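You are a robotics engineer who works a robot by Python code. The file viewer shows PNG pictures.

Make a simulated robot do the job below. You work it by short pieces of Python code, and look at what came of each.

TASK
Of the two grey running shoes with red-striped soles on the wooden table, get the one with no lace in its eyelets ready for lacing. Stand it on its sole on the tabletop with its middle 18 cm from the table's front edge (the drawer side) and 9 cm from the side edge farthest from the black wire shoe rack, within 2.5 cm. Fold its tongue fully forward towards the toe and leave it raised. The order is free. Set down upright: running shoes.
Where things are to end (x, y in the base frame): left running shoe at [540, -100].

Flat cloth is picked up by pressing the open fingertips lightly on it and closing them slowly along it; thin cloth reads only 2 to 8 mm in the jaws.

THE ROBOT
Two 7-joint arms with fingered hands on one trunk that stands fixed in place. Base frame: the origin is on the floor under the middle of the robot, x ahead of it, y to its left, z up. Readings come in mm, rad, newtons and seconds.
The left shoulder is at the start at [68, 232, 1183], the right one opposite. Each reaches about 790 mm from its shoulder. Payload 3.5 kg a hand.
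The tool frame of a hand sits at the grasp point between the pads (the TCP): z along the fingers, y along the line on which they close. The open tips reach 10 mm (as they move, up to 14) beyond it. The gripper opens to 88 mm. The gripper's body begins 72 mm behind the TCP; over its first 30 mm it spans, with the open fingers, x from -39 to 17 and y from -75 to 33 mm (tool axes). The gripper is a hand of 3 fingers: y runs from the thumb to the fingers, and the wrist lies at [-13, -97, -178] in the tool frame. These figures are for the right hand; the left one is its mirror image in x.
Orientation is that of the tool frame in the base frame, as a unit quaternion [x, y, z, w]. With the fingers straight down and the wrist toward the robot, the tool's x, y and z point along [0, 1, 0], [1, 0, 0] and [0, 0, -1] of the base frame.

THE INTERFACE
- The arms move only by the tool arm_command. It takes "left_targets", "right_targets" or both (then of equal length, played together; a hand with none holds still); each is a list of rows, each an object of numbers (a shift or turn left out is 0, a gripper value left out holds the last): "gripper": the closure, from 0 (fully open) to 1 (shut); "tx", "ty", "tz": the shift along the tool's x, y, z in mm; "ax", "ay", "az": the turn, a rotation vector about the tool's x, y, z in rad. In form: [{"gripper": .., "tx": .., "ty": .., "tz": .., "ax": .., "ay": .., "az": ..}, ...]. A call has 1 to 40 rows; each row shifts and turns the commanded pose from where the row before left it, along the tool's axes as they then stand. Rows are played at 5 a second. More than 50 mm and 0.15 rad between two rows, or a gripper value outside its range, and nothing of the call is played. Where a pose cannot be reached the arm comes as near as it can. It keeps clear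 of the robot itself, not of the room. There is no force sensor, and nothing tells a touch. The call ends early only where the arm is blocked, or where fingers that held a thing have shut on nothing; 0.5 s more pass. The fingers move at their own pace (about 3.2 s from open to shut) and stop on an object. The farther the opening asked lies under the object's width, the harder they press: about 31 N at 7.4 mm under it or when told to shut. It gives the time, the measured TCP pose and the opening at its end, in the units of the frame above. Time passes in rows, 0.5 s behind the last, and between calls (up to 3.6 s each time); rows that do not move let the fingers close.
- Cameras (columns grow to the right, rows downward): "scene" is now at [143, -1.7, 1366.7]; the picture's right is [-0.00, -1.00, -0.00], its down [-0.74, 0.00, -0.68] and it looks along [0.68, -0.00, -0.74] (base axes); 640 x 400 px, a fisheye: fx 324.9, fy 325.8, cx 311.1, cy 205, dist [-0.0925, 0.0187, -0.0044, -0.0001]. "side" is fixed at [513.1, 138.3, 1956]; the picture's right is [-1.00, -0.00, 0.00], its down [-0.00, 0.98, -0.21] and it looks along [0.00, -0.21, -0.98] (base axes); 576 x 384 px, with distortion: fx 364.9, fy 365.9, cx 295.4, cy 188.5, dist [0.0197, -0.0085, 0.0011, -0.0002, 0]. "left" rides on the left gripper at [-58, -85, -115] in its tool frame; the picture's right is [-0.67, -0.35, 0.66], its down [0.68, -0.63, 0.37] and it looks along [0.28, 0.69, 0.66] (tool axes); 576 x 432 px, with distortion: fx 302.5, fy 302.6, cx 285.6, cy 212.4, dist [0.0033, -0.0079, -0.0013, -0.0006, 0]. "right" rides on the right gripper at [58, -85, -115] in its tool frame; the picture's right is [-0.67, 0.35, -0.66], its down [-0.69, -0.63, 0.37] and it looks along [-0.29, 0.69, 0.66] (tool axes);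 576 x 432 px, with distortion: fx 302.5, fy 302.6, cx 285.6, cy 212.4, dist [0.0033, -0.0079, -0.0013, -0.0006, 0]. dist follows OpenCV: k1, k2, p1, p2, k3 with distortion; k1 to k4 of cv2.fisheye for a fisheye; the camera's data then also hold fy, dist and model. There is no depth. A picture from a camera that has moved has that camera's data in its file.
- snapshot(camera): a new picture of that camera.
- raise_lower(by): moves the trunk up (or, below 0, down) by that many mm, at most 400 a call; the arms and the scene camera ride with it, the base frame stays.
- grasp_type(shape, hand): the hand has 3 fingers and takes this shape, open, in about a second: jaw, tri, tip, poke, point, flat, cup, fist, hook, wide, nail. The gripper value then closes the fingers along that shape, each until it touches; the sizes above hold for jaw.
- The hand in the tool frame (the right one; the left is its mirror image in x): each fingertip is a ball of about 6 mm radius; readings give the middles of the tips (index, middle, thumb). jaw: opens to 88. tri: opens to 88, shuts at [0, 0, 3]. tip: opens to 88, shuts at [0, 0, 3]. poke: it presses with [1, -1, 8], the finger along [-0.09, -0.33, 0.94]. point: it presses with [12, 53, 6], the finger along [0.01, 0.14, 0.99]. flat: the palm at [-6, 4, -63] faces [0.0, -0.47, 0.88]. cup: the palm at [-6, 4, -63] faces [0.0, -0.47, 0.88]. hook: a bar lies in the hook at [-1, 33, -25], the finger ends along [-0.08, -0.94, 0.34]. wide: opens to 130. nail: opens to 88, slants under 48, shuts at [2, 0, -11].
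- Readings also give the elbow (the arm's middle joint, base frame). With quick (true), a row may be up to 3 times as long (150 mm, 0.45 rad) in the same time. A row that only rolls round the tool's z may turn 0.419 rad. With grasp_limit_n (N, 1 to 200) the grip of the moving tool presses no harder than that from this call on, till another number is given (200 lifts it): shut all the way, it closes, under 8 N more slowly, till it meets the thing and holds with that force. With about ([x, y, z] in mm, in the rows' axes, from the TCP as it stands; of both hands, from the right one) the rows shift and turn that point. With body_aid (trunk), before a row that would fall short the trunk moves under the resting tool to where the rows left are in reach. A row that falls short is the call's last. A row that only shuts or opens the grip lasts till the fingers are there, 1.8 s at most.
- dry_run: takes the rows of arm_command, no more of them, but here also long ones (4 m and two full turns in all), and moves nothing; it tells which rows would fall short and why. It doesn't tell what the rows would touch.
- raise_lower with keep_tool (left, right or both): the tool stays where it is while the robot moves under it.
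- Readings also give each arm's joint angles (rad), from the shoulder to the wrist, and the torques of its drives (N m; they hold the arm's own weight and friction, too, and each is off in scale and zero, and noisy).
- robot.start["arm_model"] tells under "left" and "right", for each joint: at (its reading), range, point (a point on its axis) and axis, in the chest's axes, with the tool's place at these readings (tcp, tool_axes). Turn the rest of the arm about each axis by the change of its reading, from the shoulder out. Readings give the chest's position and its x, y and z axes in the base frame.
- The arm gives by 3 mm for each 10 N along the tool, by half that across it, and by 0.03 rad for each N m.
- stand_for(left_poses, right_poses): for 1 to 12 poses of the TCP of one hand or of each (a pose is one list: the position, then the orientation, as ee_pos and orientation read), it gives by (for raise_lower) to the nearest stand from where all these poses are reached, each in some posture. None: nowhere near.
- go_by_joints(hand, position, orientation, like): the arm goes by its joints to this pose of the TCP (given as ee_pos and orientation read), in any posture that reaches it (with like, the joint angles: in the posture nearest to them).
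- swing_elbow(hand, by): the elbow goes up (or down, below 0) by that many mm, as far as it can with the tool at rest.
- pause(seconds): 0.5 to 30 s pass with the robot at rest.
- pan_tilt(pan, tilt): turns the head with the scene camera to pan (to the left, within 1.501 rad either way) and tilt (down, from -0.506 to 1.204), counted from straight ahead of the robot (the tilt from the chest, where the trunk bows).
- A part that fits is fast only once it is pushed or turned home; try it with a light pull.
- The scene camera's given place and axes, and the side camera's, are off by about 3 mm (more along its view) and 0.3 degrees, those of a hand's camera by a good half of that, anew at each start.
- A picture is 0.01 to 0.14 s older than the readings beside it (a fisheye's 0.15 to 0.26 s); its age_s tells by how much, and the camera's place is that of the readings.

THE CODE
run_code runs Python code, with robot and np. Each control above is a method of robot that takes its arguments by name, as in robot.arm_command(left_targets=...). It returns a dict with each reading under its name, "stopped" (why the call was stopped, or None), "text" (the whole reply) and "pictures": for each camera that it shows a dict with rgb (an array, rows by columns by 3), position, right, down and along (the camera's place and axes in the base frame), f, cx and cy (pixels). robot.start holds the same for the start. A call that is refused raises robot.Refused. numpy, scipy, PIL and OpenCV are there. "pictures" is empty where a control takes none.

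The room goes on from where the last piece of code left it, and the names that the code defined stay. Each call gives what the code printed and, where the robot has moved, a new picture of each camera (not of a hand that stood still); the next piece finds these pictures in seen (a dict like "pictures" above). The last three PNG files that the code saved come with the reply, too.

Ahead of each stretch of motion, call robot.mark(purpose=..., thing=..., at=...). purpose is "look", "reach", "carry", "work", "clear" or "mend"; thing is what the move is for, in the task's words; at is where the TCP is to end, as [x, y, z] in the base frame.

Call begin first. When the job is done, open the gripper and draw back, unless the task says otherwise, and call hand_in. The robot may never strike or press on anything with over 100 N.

Request:
begin()

```text
The code runs in /workdir/runs/start0.
t: 0.0
left_ee_pos: [462.9, 44.3, 1158.3]
left_orientation: [0.706, 0.708, 0.0, -0.001]
left_grip_width: 87.7
left_shape: jaw
left_fingertips: [[-5.9, 49.1, 1.2], [8.8, 49.8, 2.7], [0.0, -50.2, 1.4]]
left_joint angles: [2.098, 0.937, -1.354, 1.96, 2.016, -1.806, 2.068]
left_joint torques: [12.52, 4.05, 6.04, -2.66, -0.33, -0.33, 0.08]
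left_elbow: [307.1, 340.8, 1331.4]
right_ee_pos: [420.9, -366.3, 1188.0]
right_orientation: [0.707, 0.707, -0.001, -0.001]
right_grip_width: 87.6
right_shape: jaw
right_fingertips: [[5.1, 48.7, 2.0], [-8.6, 50.3, 2.5], [0.8, -49.7, 1.3]]
right_joint angles: [0.525, 2.229, -0.091, 2.005, 2.307, -1.194, 0.852]
right_joint torques: [3.96, 5.82, 6.74, -2.38, -0.31, 0.12, 0.05]
right_elbow: [54.3, -480.3, 1344.2]
trunk travel left (down, up): [-237.0, 217.0]
chest position: [11.3, -0.6, 1160.8]
chest axes: [[0.9918, 0.0003, -0.128], [-0.0002, 1.0, 0.001], [0.128, -0.001, 0.9918]]
head pan, tilt: [-0.003, 0.702]
at 0 s; pictures: scene, right, left, side
```

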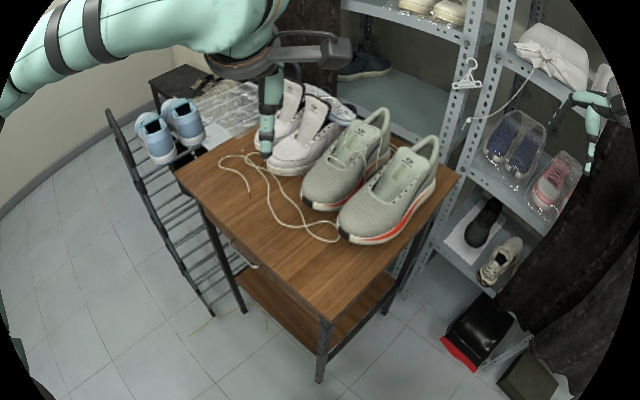

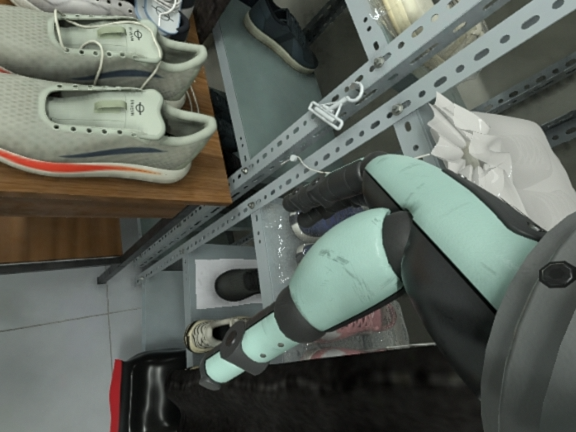

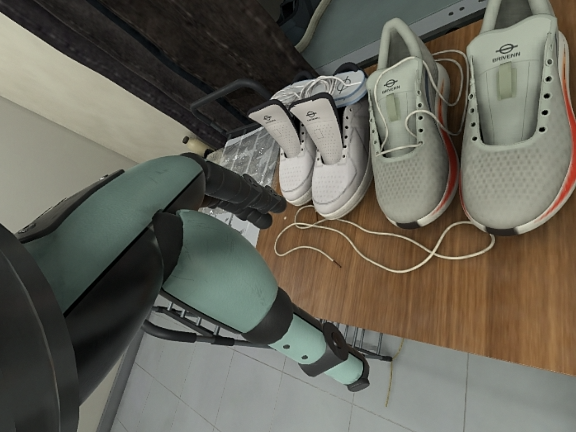

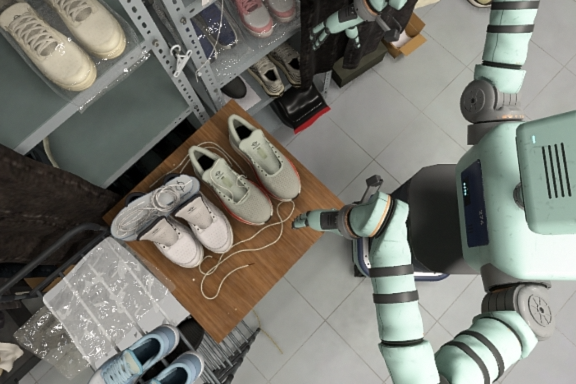

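```python
import numpy as np, cv2
from PIL import Image
S=robot.start
print(S.keys())
for k,v in S['pictures'].items():
    print(k,{a:(b if a!='rgb' else b.shape) for a,b in v.items()})
def save(pic,name,box=None,s=3):
    im=pic['rgb'] if isinstance(pic,dict) else pic
    if box is not None:
        im=im[box[1]:box[3],box[0]:box[2]]
    Image.fromarray(im.astype(np.uint8)).resize((im.shape[1]*s,im.shape[0]*s),Image.LANCZOS).save(name)
P=S['pictures']
save(P['scene'],'a.png',(160,60,480,340),4)
save(P['side'],'b.png',(90,80,370,360),4)
save(P['left'],'c.png',(260,0,576,380),3)
print(S['arm_model'])
```

```text
dict_keys(['stopped', 'text', 't', 'left_ee_pos', 'left_orientation', 'left_grip_width', 'left_shape', 'left_fingertips', 'left_joint angles', 'left_joint torques', 'left_elbow', 'right_ee_pos', 'right_orientation', 'right_grip_width', 'right_shape', 'right_fingertips', 'right_joint angles', 'right_joint torques', 'right_elbow', 'trunk travel left (down, up)', 'chest position', 'chest axes', 'head pan, tilt', 'pictures', 'arm_model'])
scene {'position': array([ 143. ,   -1.7, 1366.7]), 'right': array([-3.e-03, -1.e+00, -6.e-04]), 'down': array([-0.7376,  0.0026, -0.6752]), 'along': array([ 0.6752, -0.0016, -0.7376]), 'f': 324.9, 'cx': 311.1, 'cy': 205.0, 'fy': 325.8, 'dist': array([-0.0925,  0.0187, -0.0044, -0.0001]), 'model': 'fisheye', 'age_s': 0.197, 'rgb': (400, 640, 3)}
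right {'position': array([ 336.2, -308.9, 1303.4]), 'right': array([ 0.3478, -0.6718,  0.6539]), 'down': array([-0.6296, -0.6843, -0.3681]), 'along': array([ 0.6948, -0.2837, -0.661 ]), 'f': 302.5, 'cx': 285.6, 'cy': 212.4, 'fy': 302.6, 'dist': array([ 0.0033, -0.0079, -0.0013, -0.0006,  0.    ]), 'model': 'radial', 'age_s': 0.039, 'rgb': (432, 576, 3)}
left {'position': array([ 377.6,  -14.3, 1275.6]), 'right': array([-0.3476, -0.6689, -0.657 ]), 'down': array([-0.6294,  0.6859, -0.3652]), 'along': array([ 0.695 ,  0.2866, -0.6594]), 'f': 302.5, 'cx': 285.6, 'cy': 212.4, 'fy': 302.6, 'dist': array([ 0.0033, -0.0079, -0.0013, -0.0006,  0.    ]), 'model': 'radial', 'age_s': 0.049, 'rgb': (432, 576, 3)}
side {'position': array([ 513.1,  138.3, 1956. ]), 'right': array([-1.    , -0.0042,  0.    ]), 'down': array([-0.0042,  0.9778, -0.2094]), 'along': array([ 9.000e-04, -2.094e-01, -9.778e-01]), 'f': 364.9, 'cx': 295.4, 'cy': 188.5, 'fy': 365.9, 'dist': array([ 0.0197, -0.0085,  0.0011, -0.0002,  0.    ]), 'model': 'radial', 'age_s': 0.039, 'rgb': (384, 576, 3)}
{'left': {'at': [2.09789, 0.93811, -1.35455, 1.96088, 2.01568, -1.80694, 2.06787], 'range': [[-1.15192, 2.96706], [-0.40143, 2.56563], [-2.56563, 2.56563], [0.03491, 2.51327], [-2.86234, 2.86234], [-2.86234, 2.86234], [-3.00197, 3.00197]], 'point': [[37.1, 174.2, 0.8], [54.2, 232.7, 29.3], [116.8, 273.4, 80.2], [274.3, 342.6, 205.5], [306.4, 253.8, 222.6], [326.0, 60.4, 221.8], [364.5, 60.4, 182.5]], 'axis': [[0.0006, -0.9556, -0.2946], [-0.5051, -0.2545, 0.8247], [-0.6929, -0.4501, -0.5633], [0.6037, 0.0649, -0.7946], [-0.1011, 0.9949, 0.0044], [-0.8936, 0.4127, -0.1763], [-0.7002, 0.0008, 0.714]], 'slides': [False, False, False, False, False, False, False], 'tcp': [445.1, 47.5, 58.0], 'tool_axes': [[0.0, 1.0, -0.0011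], [0.9916, 0.0001, 0.1295], [0.1295, -0.0011, -0.9916]]}, 'right': {'at': [0.52465, 2.22896, -0.09128, 2.00538, 2.30733, -1.19398, 0.85207], 'range': [[-1.15192, 2.96706], [-0.40143, 2.56563], [-2.56563, 2.56563], [0.03491, 2.51327], [-2.86234, 2.86234], [-2.86234, 2.86234], [-3.00197, 3.00197]], 'point': [[37.0, -171.8, 1.1], [47.0, -238.4, 3.8], [31.0, -311.1, 55.0], [19.8, -477.9, 186.6], [107.9, -458.9, 219.3], [281.7, -376.3, 246.5], [320.3, -376.3, 207.3]], 'axis': [[-0.0008, -0.955, 0.2965], [-0.8643, -0.1484, -0.4805], [-0.1771, -0.8044, 0.567], [-0.39, 0.5863, 0.71], [0.8942, 0.4252, 0.14], [0.8151, -0.5707, 0.0997], [0.7004, -0.0007, -0.7137]], 'slides': [False, False, False, False, False, False, False], 'tcp': [400.9, -363.7, 82.8], 'tool_axes': [[0.0008, 1.0, -0.0002], [0.9915, -0.0007, 0.1299], [0.1299, -0.0003, -0.9915]]}}
at 0 s; pictures: a.png, b.png, c.png
```

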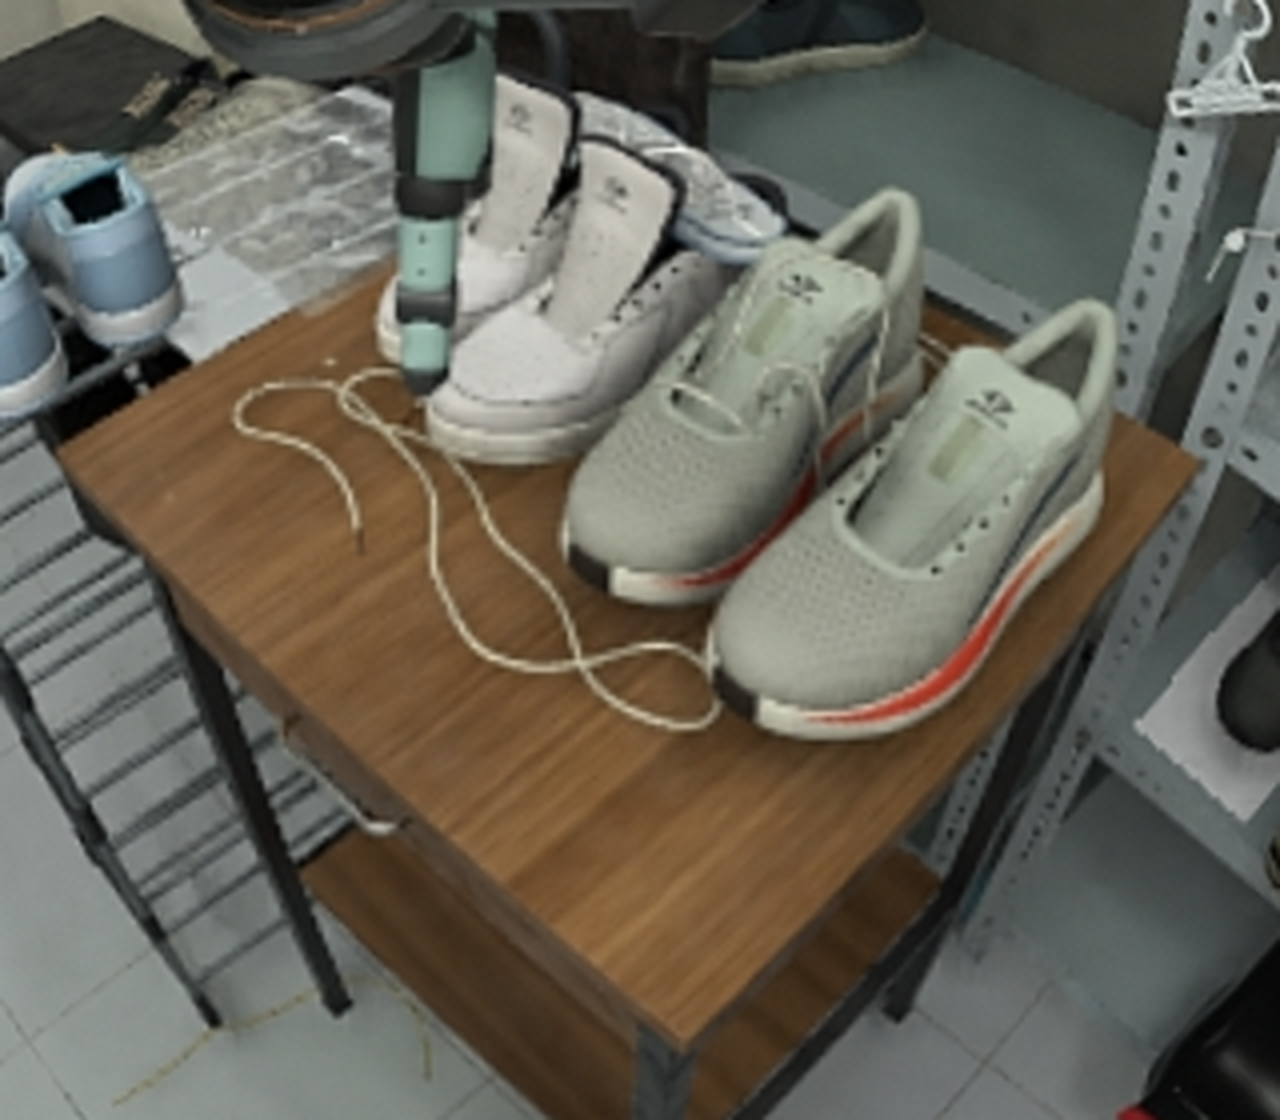

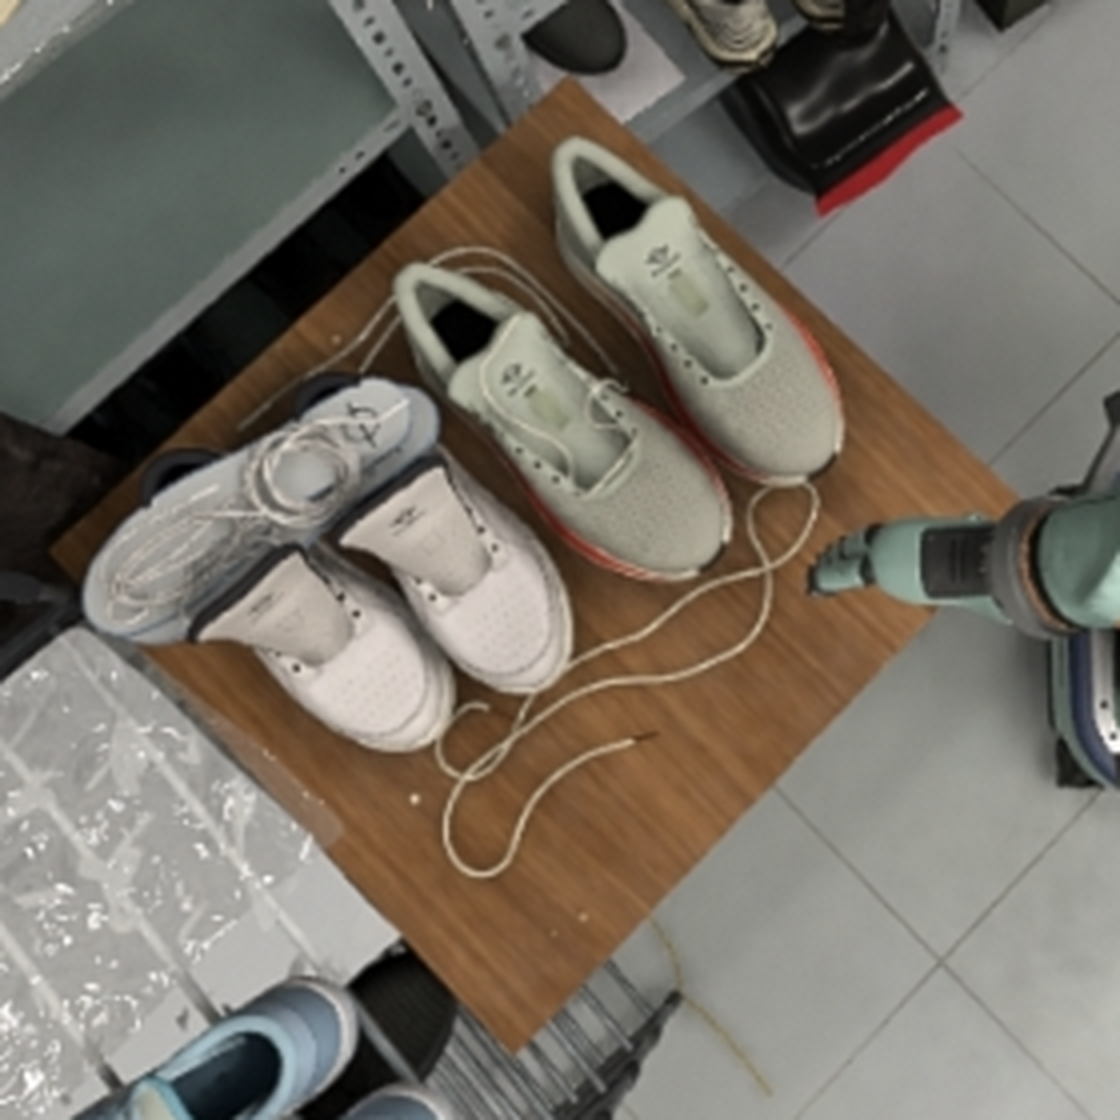

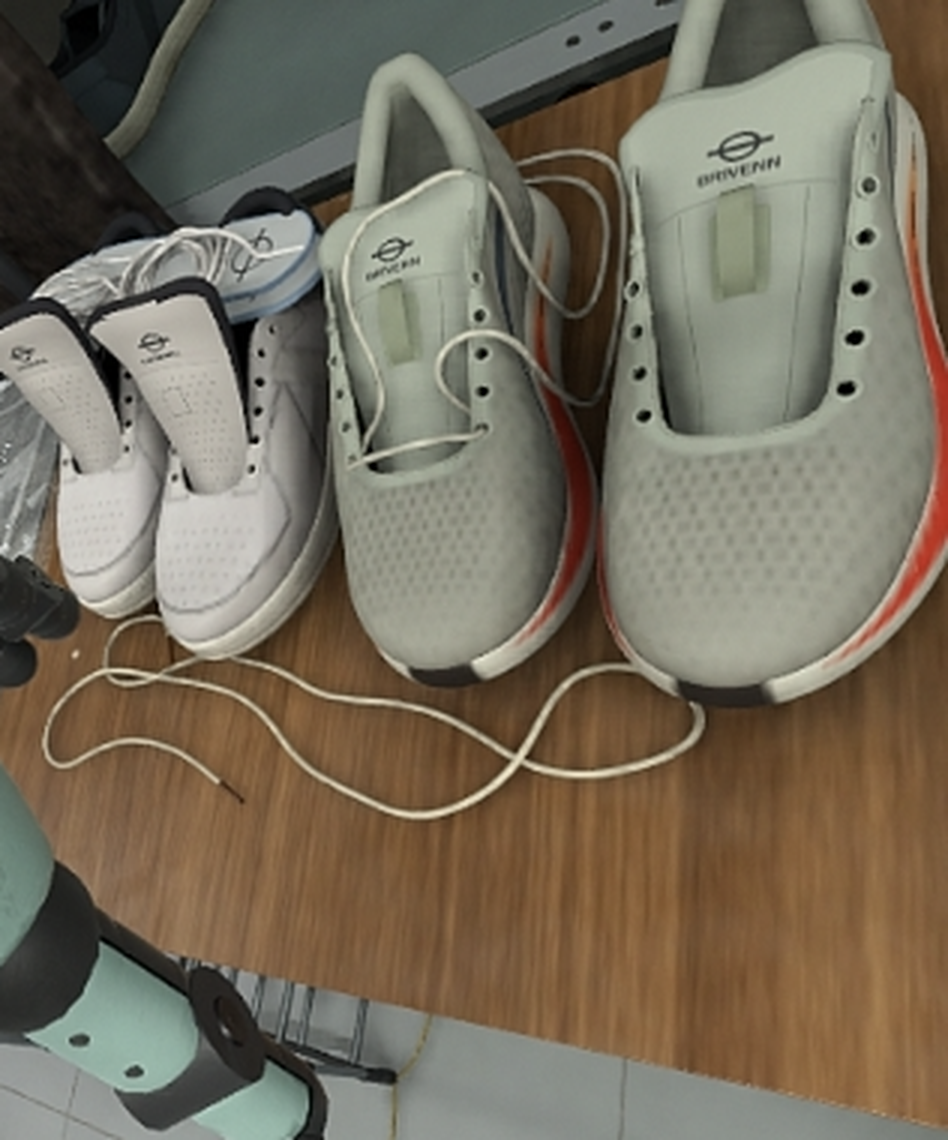

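```python
from scipy.spatial.transform import Rotation as Rot
from scipy.optimize import least_squares
def KD(p): return np.array([[p['f'],0,p['cx']],[0,p['fy'],p['cy']],[0,0,1.]]),np.array(p['dist'],float)
def camR(p):
    M=np.array([p['right'],p['down'],p['along']],float).T
    U,_,Vt=np.linalg.svd(M); return U@Vt
def ray(p,uv):
    K,D=KD(p); pt=np.array([[uv]],float)
    if p['model']=='fisheye': n=cv2.fisheye.undistortPoints(pt,K,D.reshape(4,1))[0,0]
    else: n=cv2.undistortPoints(pt,K,D)[0,0]
    d=camR(p)@np.array([n[0],n[1],1.]); return np.array(p['position'],float),d/np.linalg.norm(d)
def proj(p,X):
    K,D=KD(p); X=np.atleast_2d(np.array(X,float)); c=(X-np.array(p['position']))@camR(p)
    if p['model']=='fisheye': uv,_=cv2.fisheye.projectPoints(c.reshape(-1,1,3),np.zeros(3),np.zeros(3),K,D.reshape(4,1))
    else: uv,_=cv2.projectPoints(c.reshape(-1,1,3),np.zeros(3),np.zeros(3),K,D)
    return uv.reshape(-1,2)
def onz(p,uv,z):
    o,d=ray(p,uv); return o+d*(z-o[2])/d[2]
def tri(*obs):
    A=np.zeros((3,3));b=np.zeros(3);R=[]
    for p,uv in obs:
        o,d=ray(p,uv);M=np.eye(3)-np.outer(d,d);A+=M;b+=M@o;R.append((o,d))
    X=np.linalg.solve(A,b)
    return X.round(1),[round(float(np.linalg.norm(np.cross(X-o,d))),1) for o,d in R]
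def px(x,y,box,s): return (box[0]+(x+.5)/s-.5, box[1]+(y+.5)/s-.5)
sc=lambda x,y:(P['scene'],px(x,y,(160,60),4))
sd=lambda x,y:(P['side'],px(x,y,(90,80),4))
lf=lambda x,y:(P['left'],px(x,y,(260,0),3))
print('corner back right',tri(sc(1203,461),sd(568,76),(P['right'],(232,204))))
print('corner front left',tri(sc(57,454),sd(517,1054)))
save(P['right'],'a.png',(0,0,260,230),5)
save(P['left'],'b.png',(440,0,576,260),5)
save(P['side'],'c.png',(210,100,320,230),9)
```

```text
corner back right (array([ 723.3, -396.7,  848.6]), [0.2, 1.3, 1.5])
corner front left (array([727.1, 349.9, 852.9]), [2.4, 2.4])
at 0 s; pictures: a.png, b.png, c.png
```

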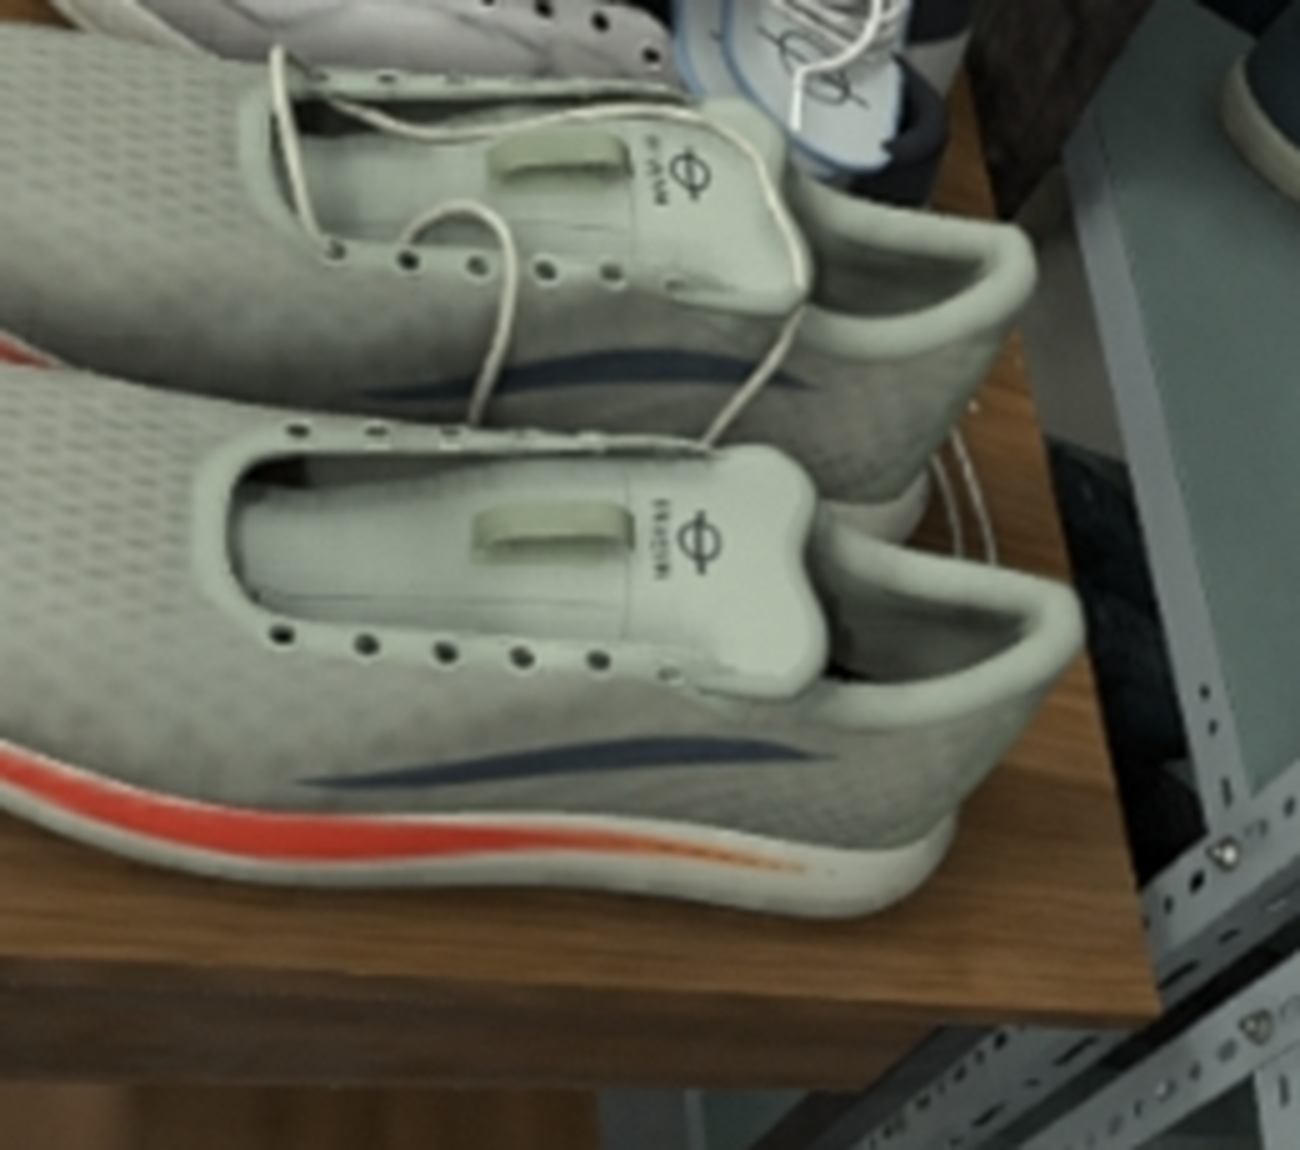

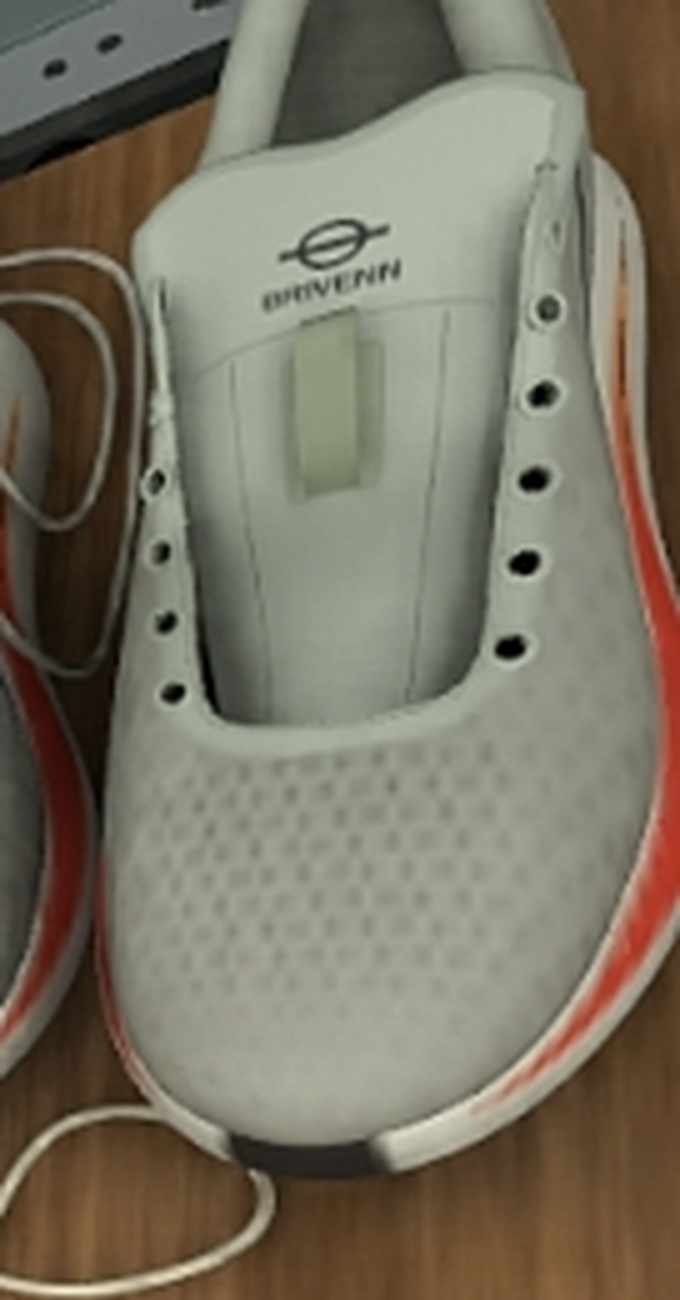

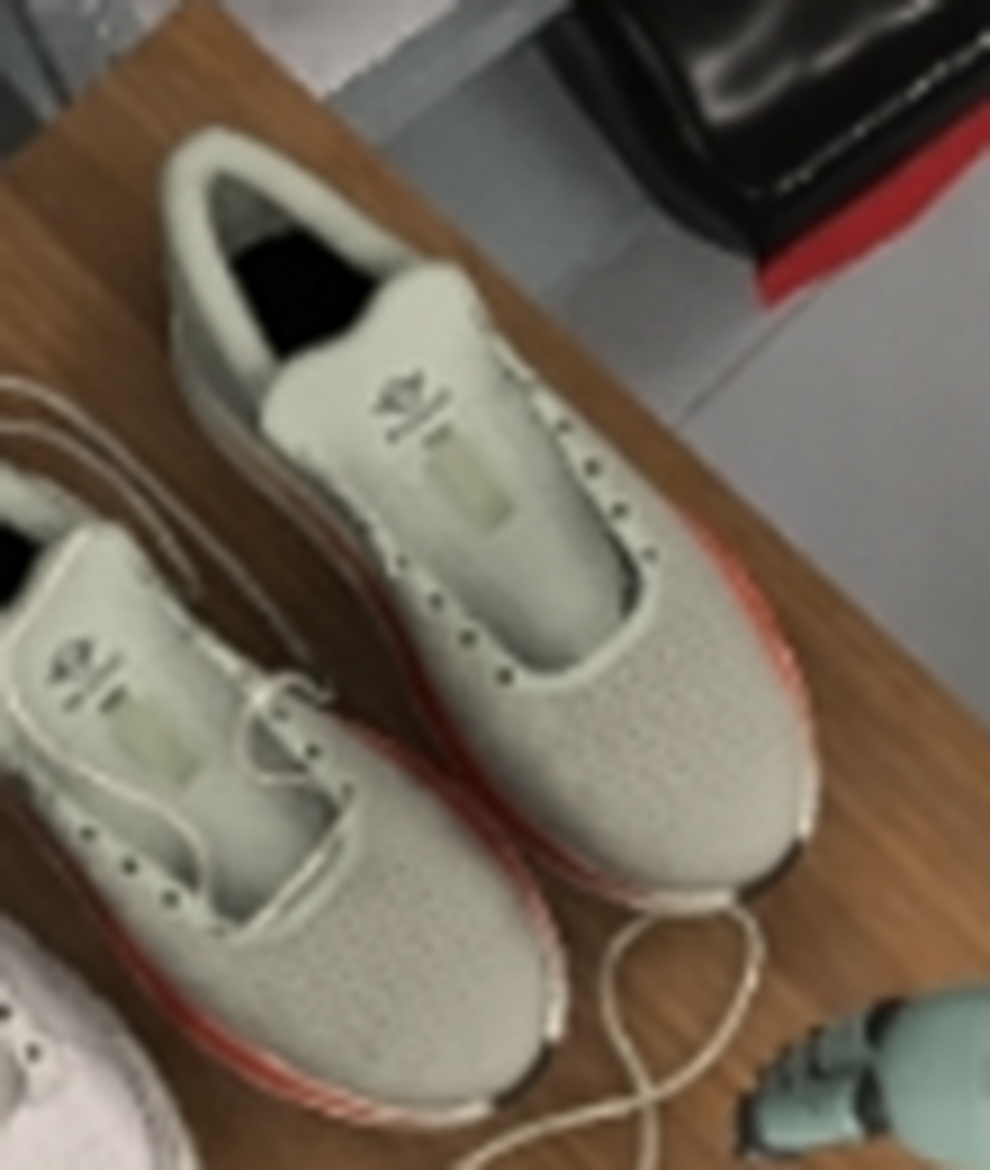

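```python
r5=lambda x,y:(P['right'],px(x,y,(0,0),5))
l5=lambda x,y:(P['left'],px(x,y,(440,0),5))
s9=lambda x,y:(P['side'],px(x,y,(210,100),9))
F={}
def T(n,*o):
    X,e=tri(*o);F[n]=X;print(n,X,e)
T('eyeR1',r5(283,635),l5(510,647),s9(650,555),sc(935,570))
T('eyeR2',r5(367,645),l5(524,562),s9(620,510),sc(961,547))
T('eyeR3',r5(446,653),l5(534,480),s9(593,467),sc(983,524))
T('eyeR4',r5(522,658),l5(541,395),s9(563,426),sc(1005,500))
T('eyeR5',r5(599,660),l5(546,309))
T('eyeR6',r5(670,675),l5(556,235))
T('eyeL1',r5(298,431),l5(174,692),s9(505,677),sc(842,500))
T('eyeL2',r5(377,431),l5(165,622),s9(467,638))
T('eyeL3',r5(452,432),l5(160,551),s9(435,601))
T('logo',r5(699,543),l5(334,244),s9(399,394),sc(997,404))
T('loop top',r5(631,525),l5(330,313),s9(438,437))
T('loop bot',r5(476,530),l5(330,492),s9(493,522))
T('notch',r5(805,555),l5(335,138),s9(352,332),sc(1025,372))
T('heel top',r5(1070,600),s9(200,140),sc(1095,303))
T('toe black',l5(305,1160),s9(775,878),sc(733,695))
T('toe blackR',l5(385,1150),s9(803,842),sc(756,710))
T('throat',r5(222,535),l5(335,728),s9(600,655),sc(875,555))
zt=850
for n,o in dict(FR=sc(683,1045),BL=sd(48,550),FL=sd(517,1054),BR=sd(568,76),FL2=sc(57,454),BR2=sc(1203,461)).items(): print(n,onz(*o,zt).round(1))
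```

```text
eyeR1 [ 554.1 -160.6  927.9] [1.2, 1.8, 2.5, 2.2]
eyeR2 [ 563.3 -173.8  934.2] [1.6, 1.6, 2.6, 2.1]
eyeR3 [ 572.1 -185.9  940.8] [1.5, 1.5, 2.8, 2.0]
eyeR4 [ 581.3 -197.7  947.9] [1.7, 1.5, 2.5, 1.7]
eyeR5 [ 590.3 -208.4  956.7] [1.1, 1.1]
eyeR6 [ 599.7 -220.9  959.5] [1.2, 1.2]
eyeL1 [ 599.8 -120.1  928.6] [1.5, 1.4, 1.9, 1.4]
eyeL2 [ 611.2 -130.7  936.6] [2.1, 1.1, 2.2]
eyeL3 [ 621.4 -141.1  944. ] [1.8, 1.3, 1.9]
logo [ 631.6 -201.5  967.1] [2.0, 1.5, 2.6, 2.0]
loop top [ 619.6 -188.8  967.5] [1.1, 0.7, 1.0]
loop bot [ 602.1 -166.4  945.9] [2.2, 0.6, 2.8]
notch [ 646.9 -219.   975.3] [1.0, 1.0, 2.5, 1.2]
heel top [ 693.8 -273.   990.8] [2.1, 5.5, 3.8]
toe black [514.  -63.7 884.3] [1.9, 1.6, 1.9]
toe blackR [504.9 -75.  885. ] [2.3, 2.2, 3.0]
throat [ 569.3 -131.8  921.1] [2.4, 2.3, 1.2, 1.5]
FR [349.8 -34.8 850. ]
BL [1101.4   -7.9  850. ]
FL [728.7 348.4 850. ]
BR [ 723.7 -397.3  850. ]
FL2 [729.4 354.1 850. ]
BR2 [ 721.7 -395.8  850. ]
at 0 s; pictures: none, as the robot has not moved
```

```python
def ortho(p,z,x0=400,x1=780,y0=-340,y1=100,s=2.5):
    xs=np.arange(x1,x0,-1/s);ys=np.arange(y1,y0,-1/s)
    X,Y=np.meshgrid(xs,ys,indexing='ij')
    uv=proj(p,np.c_[X.ravel(),Y.ravel(),np.full(X.size,z)]).reshape(X.shape+(2,)).astype(np.float32)
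    im=cv2.remap(np.ascontiguousarray(p['rgb']).astype(np.uint8),uv[...,0],uv[...,1],cv2.INTER_CUBIC)
    f=lambda x,y:(int((y1-y)*s),int((x1-x)*s))
    for x in range(int(np.ceil(x0/50)*50),x1,50):
        cv2.line(im,f(x,y0),f(x,y1),(255,255,0),1);cv2.putText(im,str(x),f(x,y1),0,.5,(255,255,0))
    for y in range(int(np.ceil(y0/50)*50),y1,50):
        cv2.line(im,f(x0,y),f(x1,y),(255,255,0),1);cv2.putText(im,str(y),f(x1-8,y),0,.5,(255,255,0))
    cv2.circle(im,f(540,-100),int(25*s),(0,255,255),1)
    return im
Image.fromarray(ortho(P['side'],852)).save('a.png')
Image.fromarray(ortho(P['left'],852)).save('b.png')
Image.fromarray(ortho(P['side'],880)).save('c.png')
```

```text
at 0 s; pictures: a.png, b.png, c.png
```

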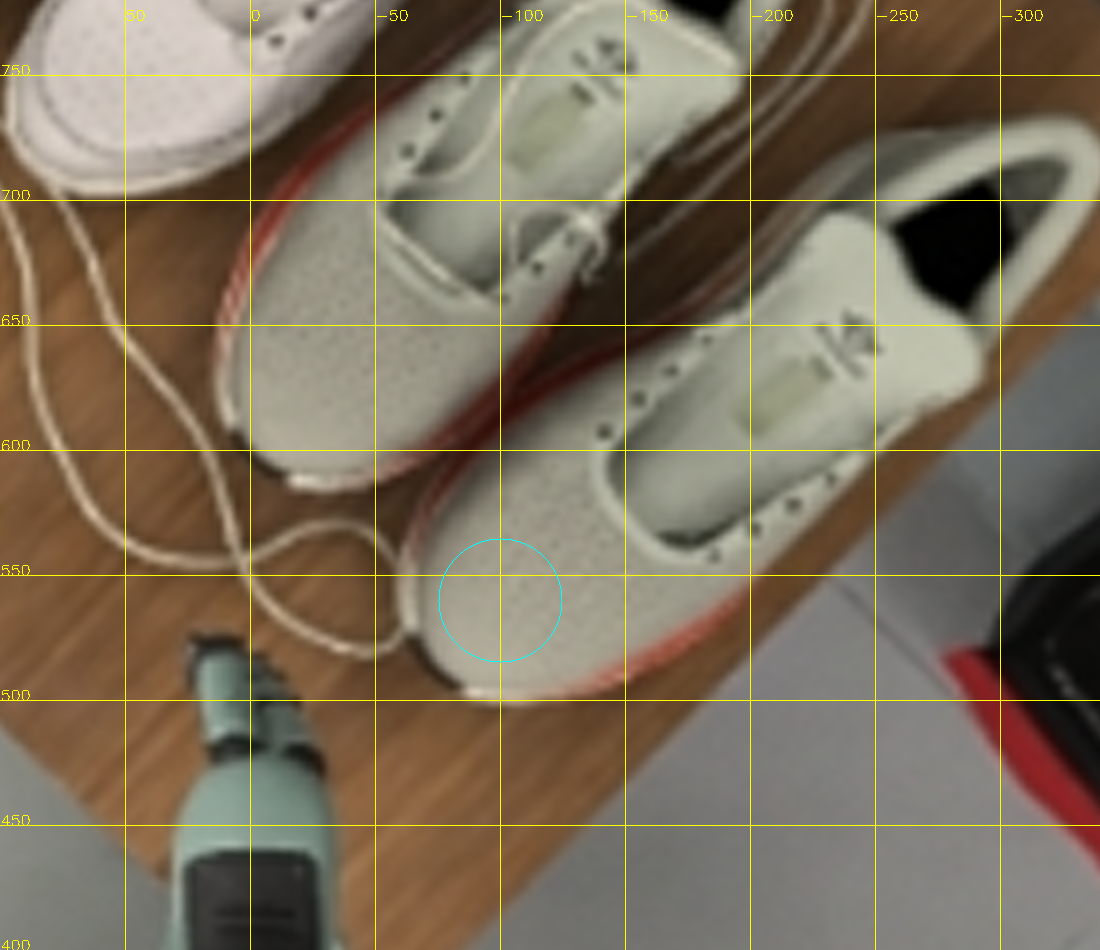

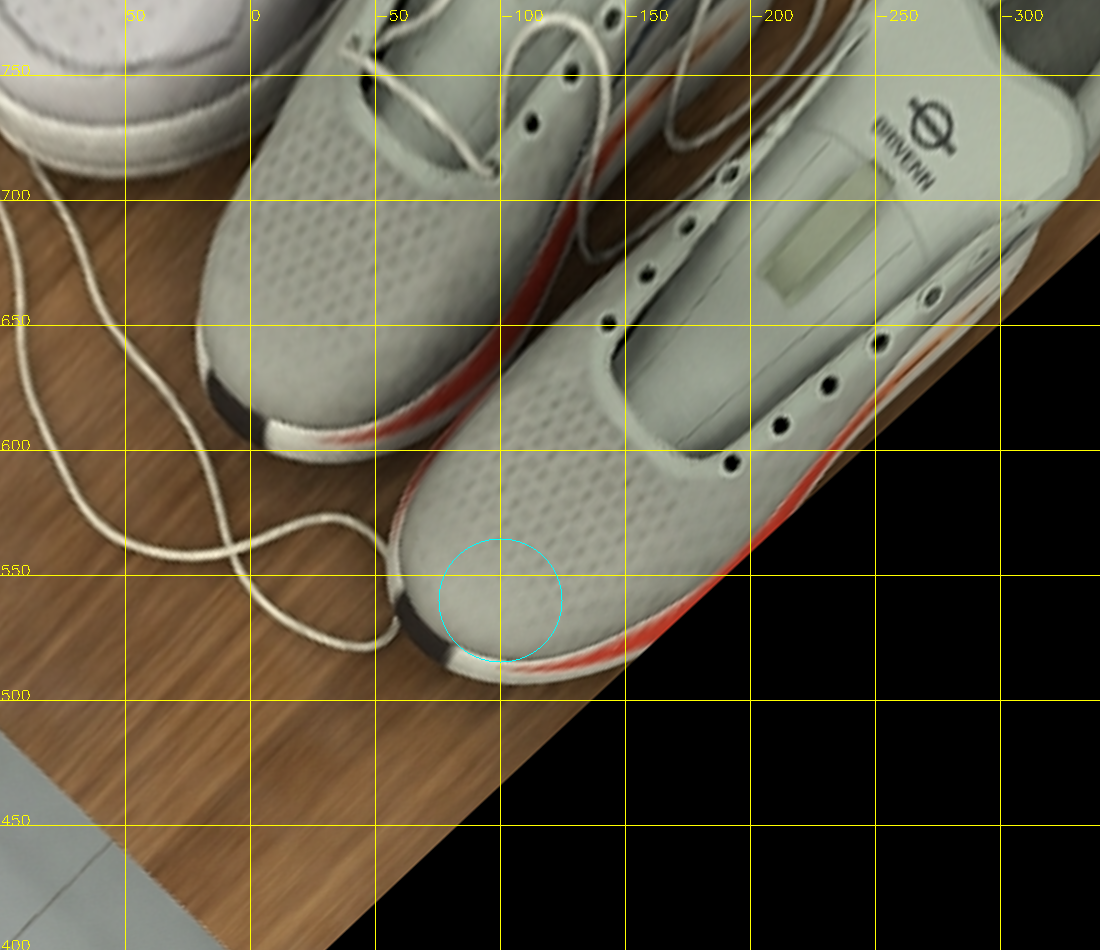

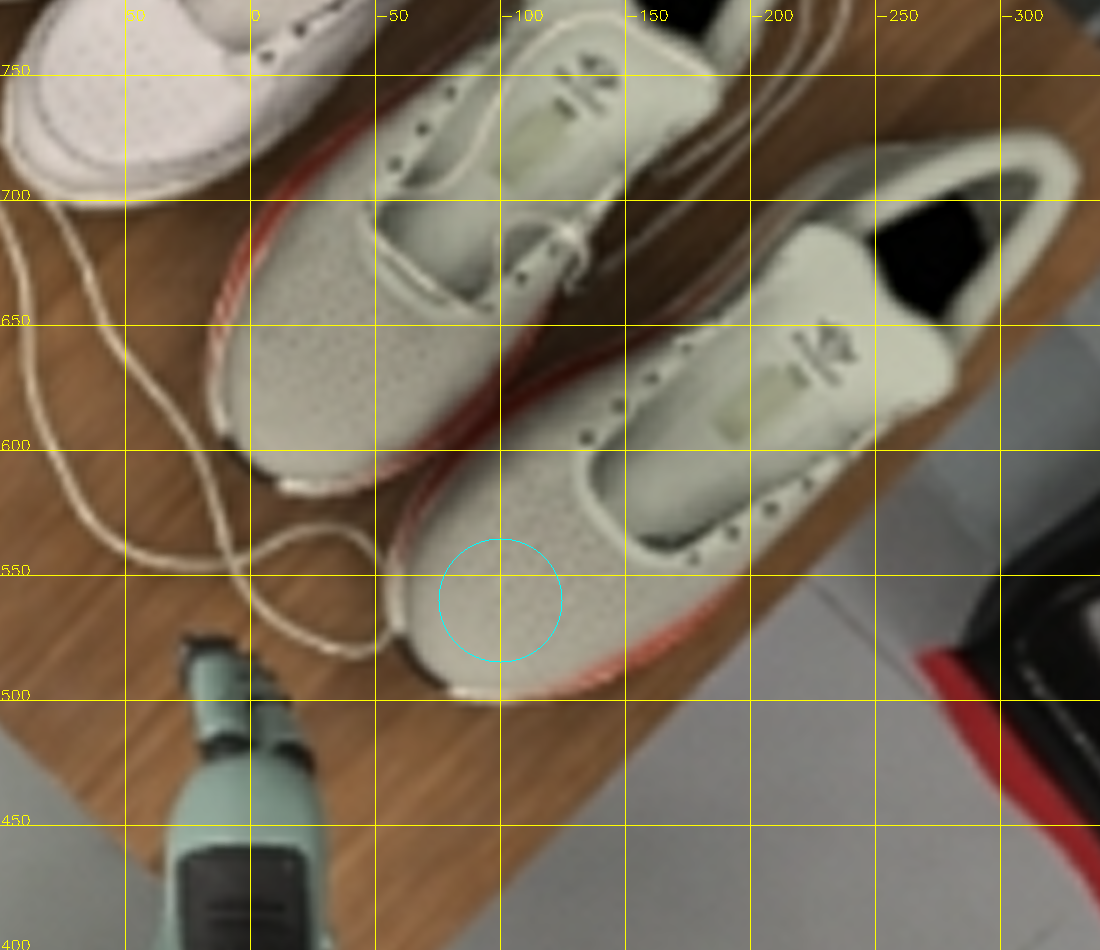

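```python
M0=np.array([604.5,-171.5,0]); th0=np.radians(130.7)
def frame(th): return np.array([np.cos(th),np.sin(th),0]),np.array([np.sin(th),-np.cos(th),0])
t0,n0=frame(th0); Z=np.array([0,0,1.])
def plane(p,O,U,V,ur,vr,s=3,step=20):
    us=np.arange(ur[0],ur[1],1/s);vs=np.arange(vr[1],vr[0],-1/s)
    Vv,Uu=np.meshgrid(vs,us,indexing='ij')
    X=O+Uu.reshape(-1,1)*U+Vv.reshape(-1,1)*V
    uv=proj(p,X).reshape(Uu.shape+(2,)).astype(np.float32)
    im=cv2.remap(np.ascontiguousarray(p['rgb']).astype(np.uint8),uv[...,0],uv[...,1],cv2.INTER_CUBIC)
    im=(255*(im/255.)**0.75).astype(np.uint8); ov=im.copy()
    f=lambda u,v:(int((u-ur[0])*s),int((vr[1]-v)*s))
    for u in range(int(np.ceil(ur[0]/step)*step),ur[1],step):
        cv2.line(ov,f(u,vr[0]),f(u,vr[1]),(0,255,255),1);cv2.putText(im,str(u),f(u,vr[0]+2),0,.4,(255,255,0));cv2.putText(ov,str(u),f(u,vr[0]+2),0,.4,(255,255,0))
    for v in range(int(np.ceil(vr[0]/step)*step),vr[1],step):
        cv2.line(ov,f(ur[0],v),f(ur[1],v),(0,255,255),1);cv2.putText(im,str(v),f(ur[0],v),0,.4,(255,255,0));cv2.putText(ov,str(v),f(ur[0],v),0,.4,(255,255,0))
    return cv2.addWeighted(im,.7,ov,.3,0)
a=np.vstack([plane(P['side'],M0+Z*858,t0,n0,(-180,180),(-90,110)),plane(P['right'],M0+Z*855,t0,n0,(-180,180),(-90,60))])
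b=np.vstack([plane(P['right'],M0+Z*885,t0,n0,(-180,180),(-90,60)),plane(P['scene'],M0+Z*880,t0,n0,(-180,180),(-90,110))])
c=np.vstack([plane(P['right'],M0,t0,Z,(-180,180),(840,1020)),plane(P['side'],M0+Z*965,t0,n0,(-180,180),(-90,110))])
for n,i in zip('abc',(a,b,c)): Image.fromarray(i).save(n+'.png')
for k,v in F.items(): print(k,round((v-M0)@t0,1),round((v-M0)@n0,1),v[2])
```

```text
eyeR1 41.1 -31.1 927.9
eyeR2 25.1 -32.7 934.2
eyeR3 10.2 -34.0 940.8
eyeR4 -4.7 -34.7 947.9
eyeR5 -18.7 -34.8 956.7
eyeR6 -34.3 -35.9 959.5
eyeL1 42.0 30.0 928.6
eyeL2 26.6 31.7 936.6
eyeL3 12.0 32.6 944.0
logo -40.4 1.0 967.1
loop top -23.0 0.2 967.5
loop bot 5.4 1.5 945.9
notch -63.7 1.2 975.3
heel top -135.2 1.5 990.8
toe black 140.7 1.7 884.3
toe blackR 138.1 -12.6 885.0
throat 53.1 -0.8 921.1
at 0 s; pictures: a.png, b.png, c.png
```

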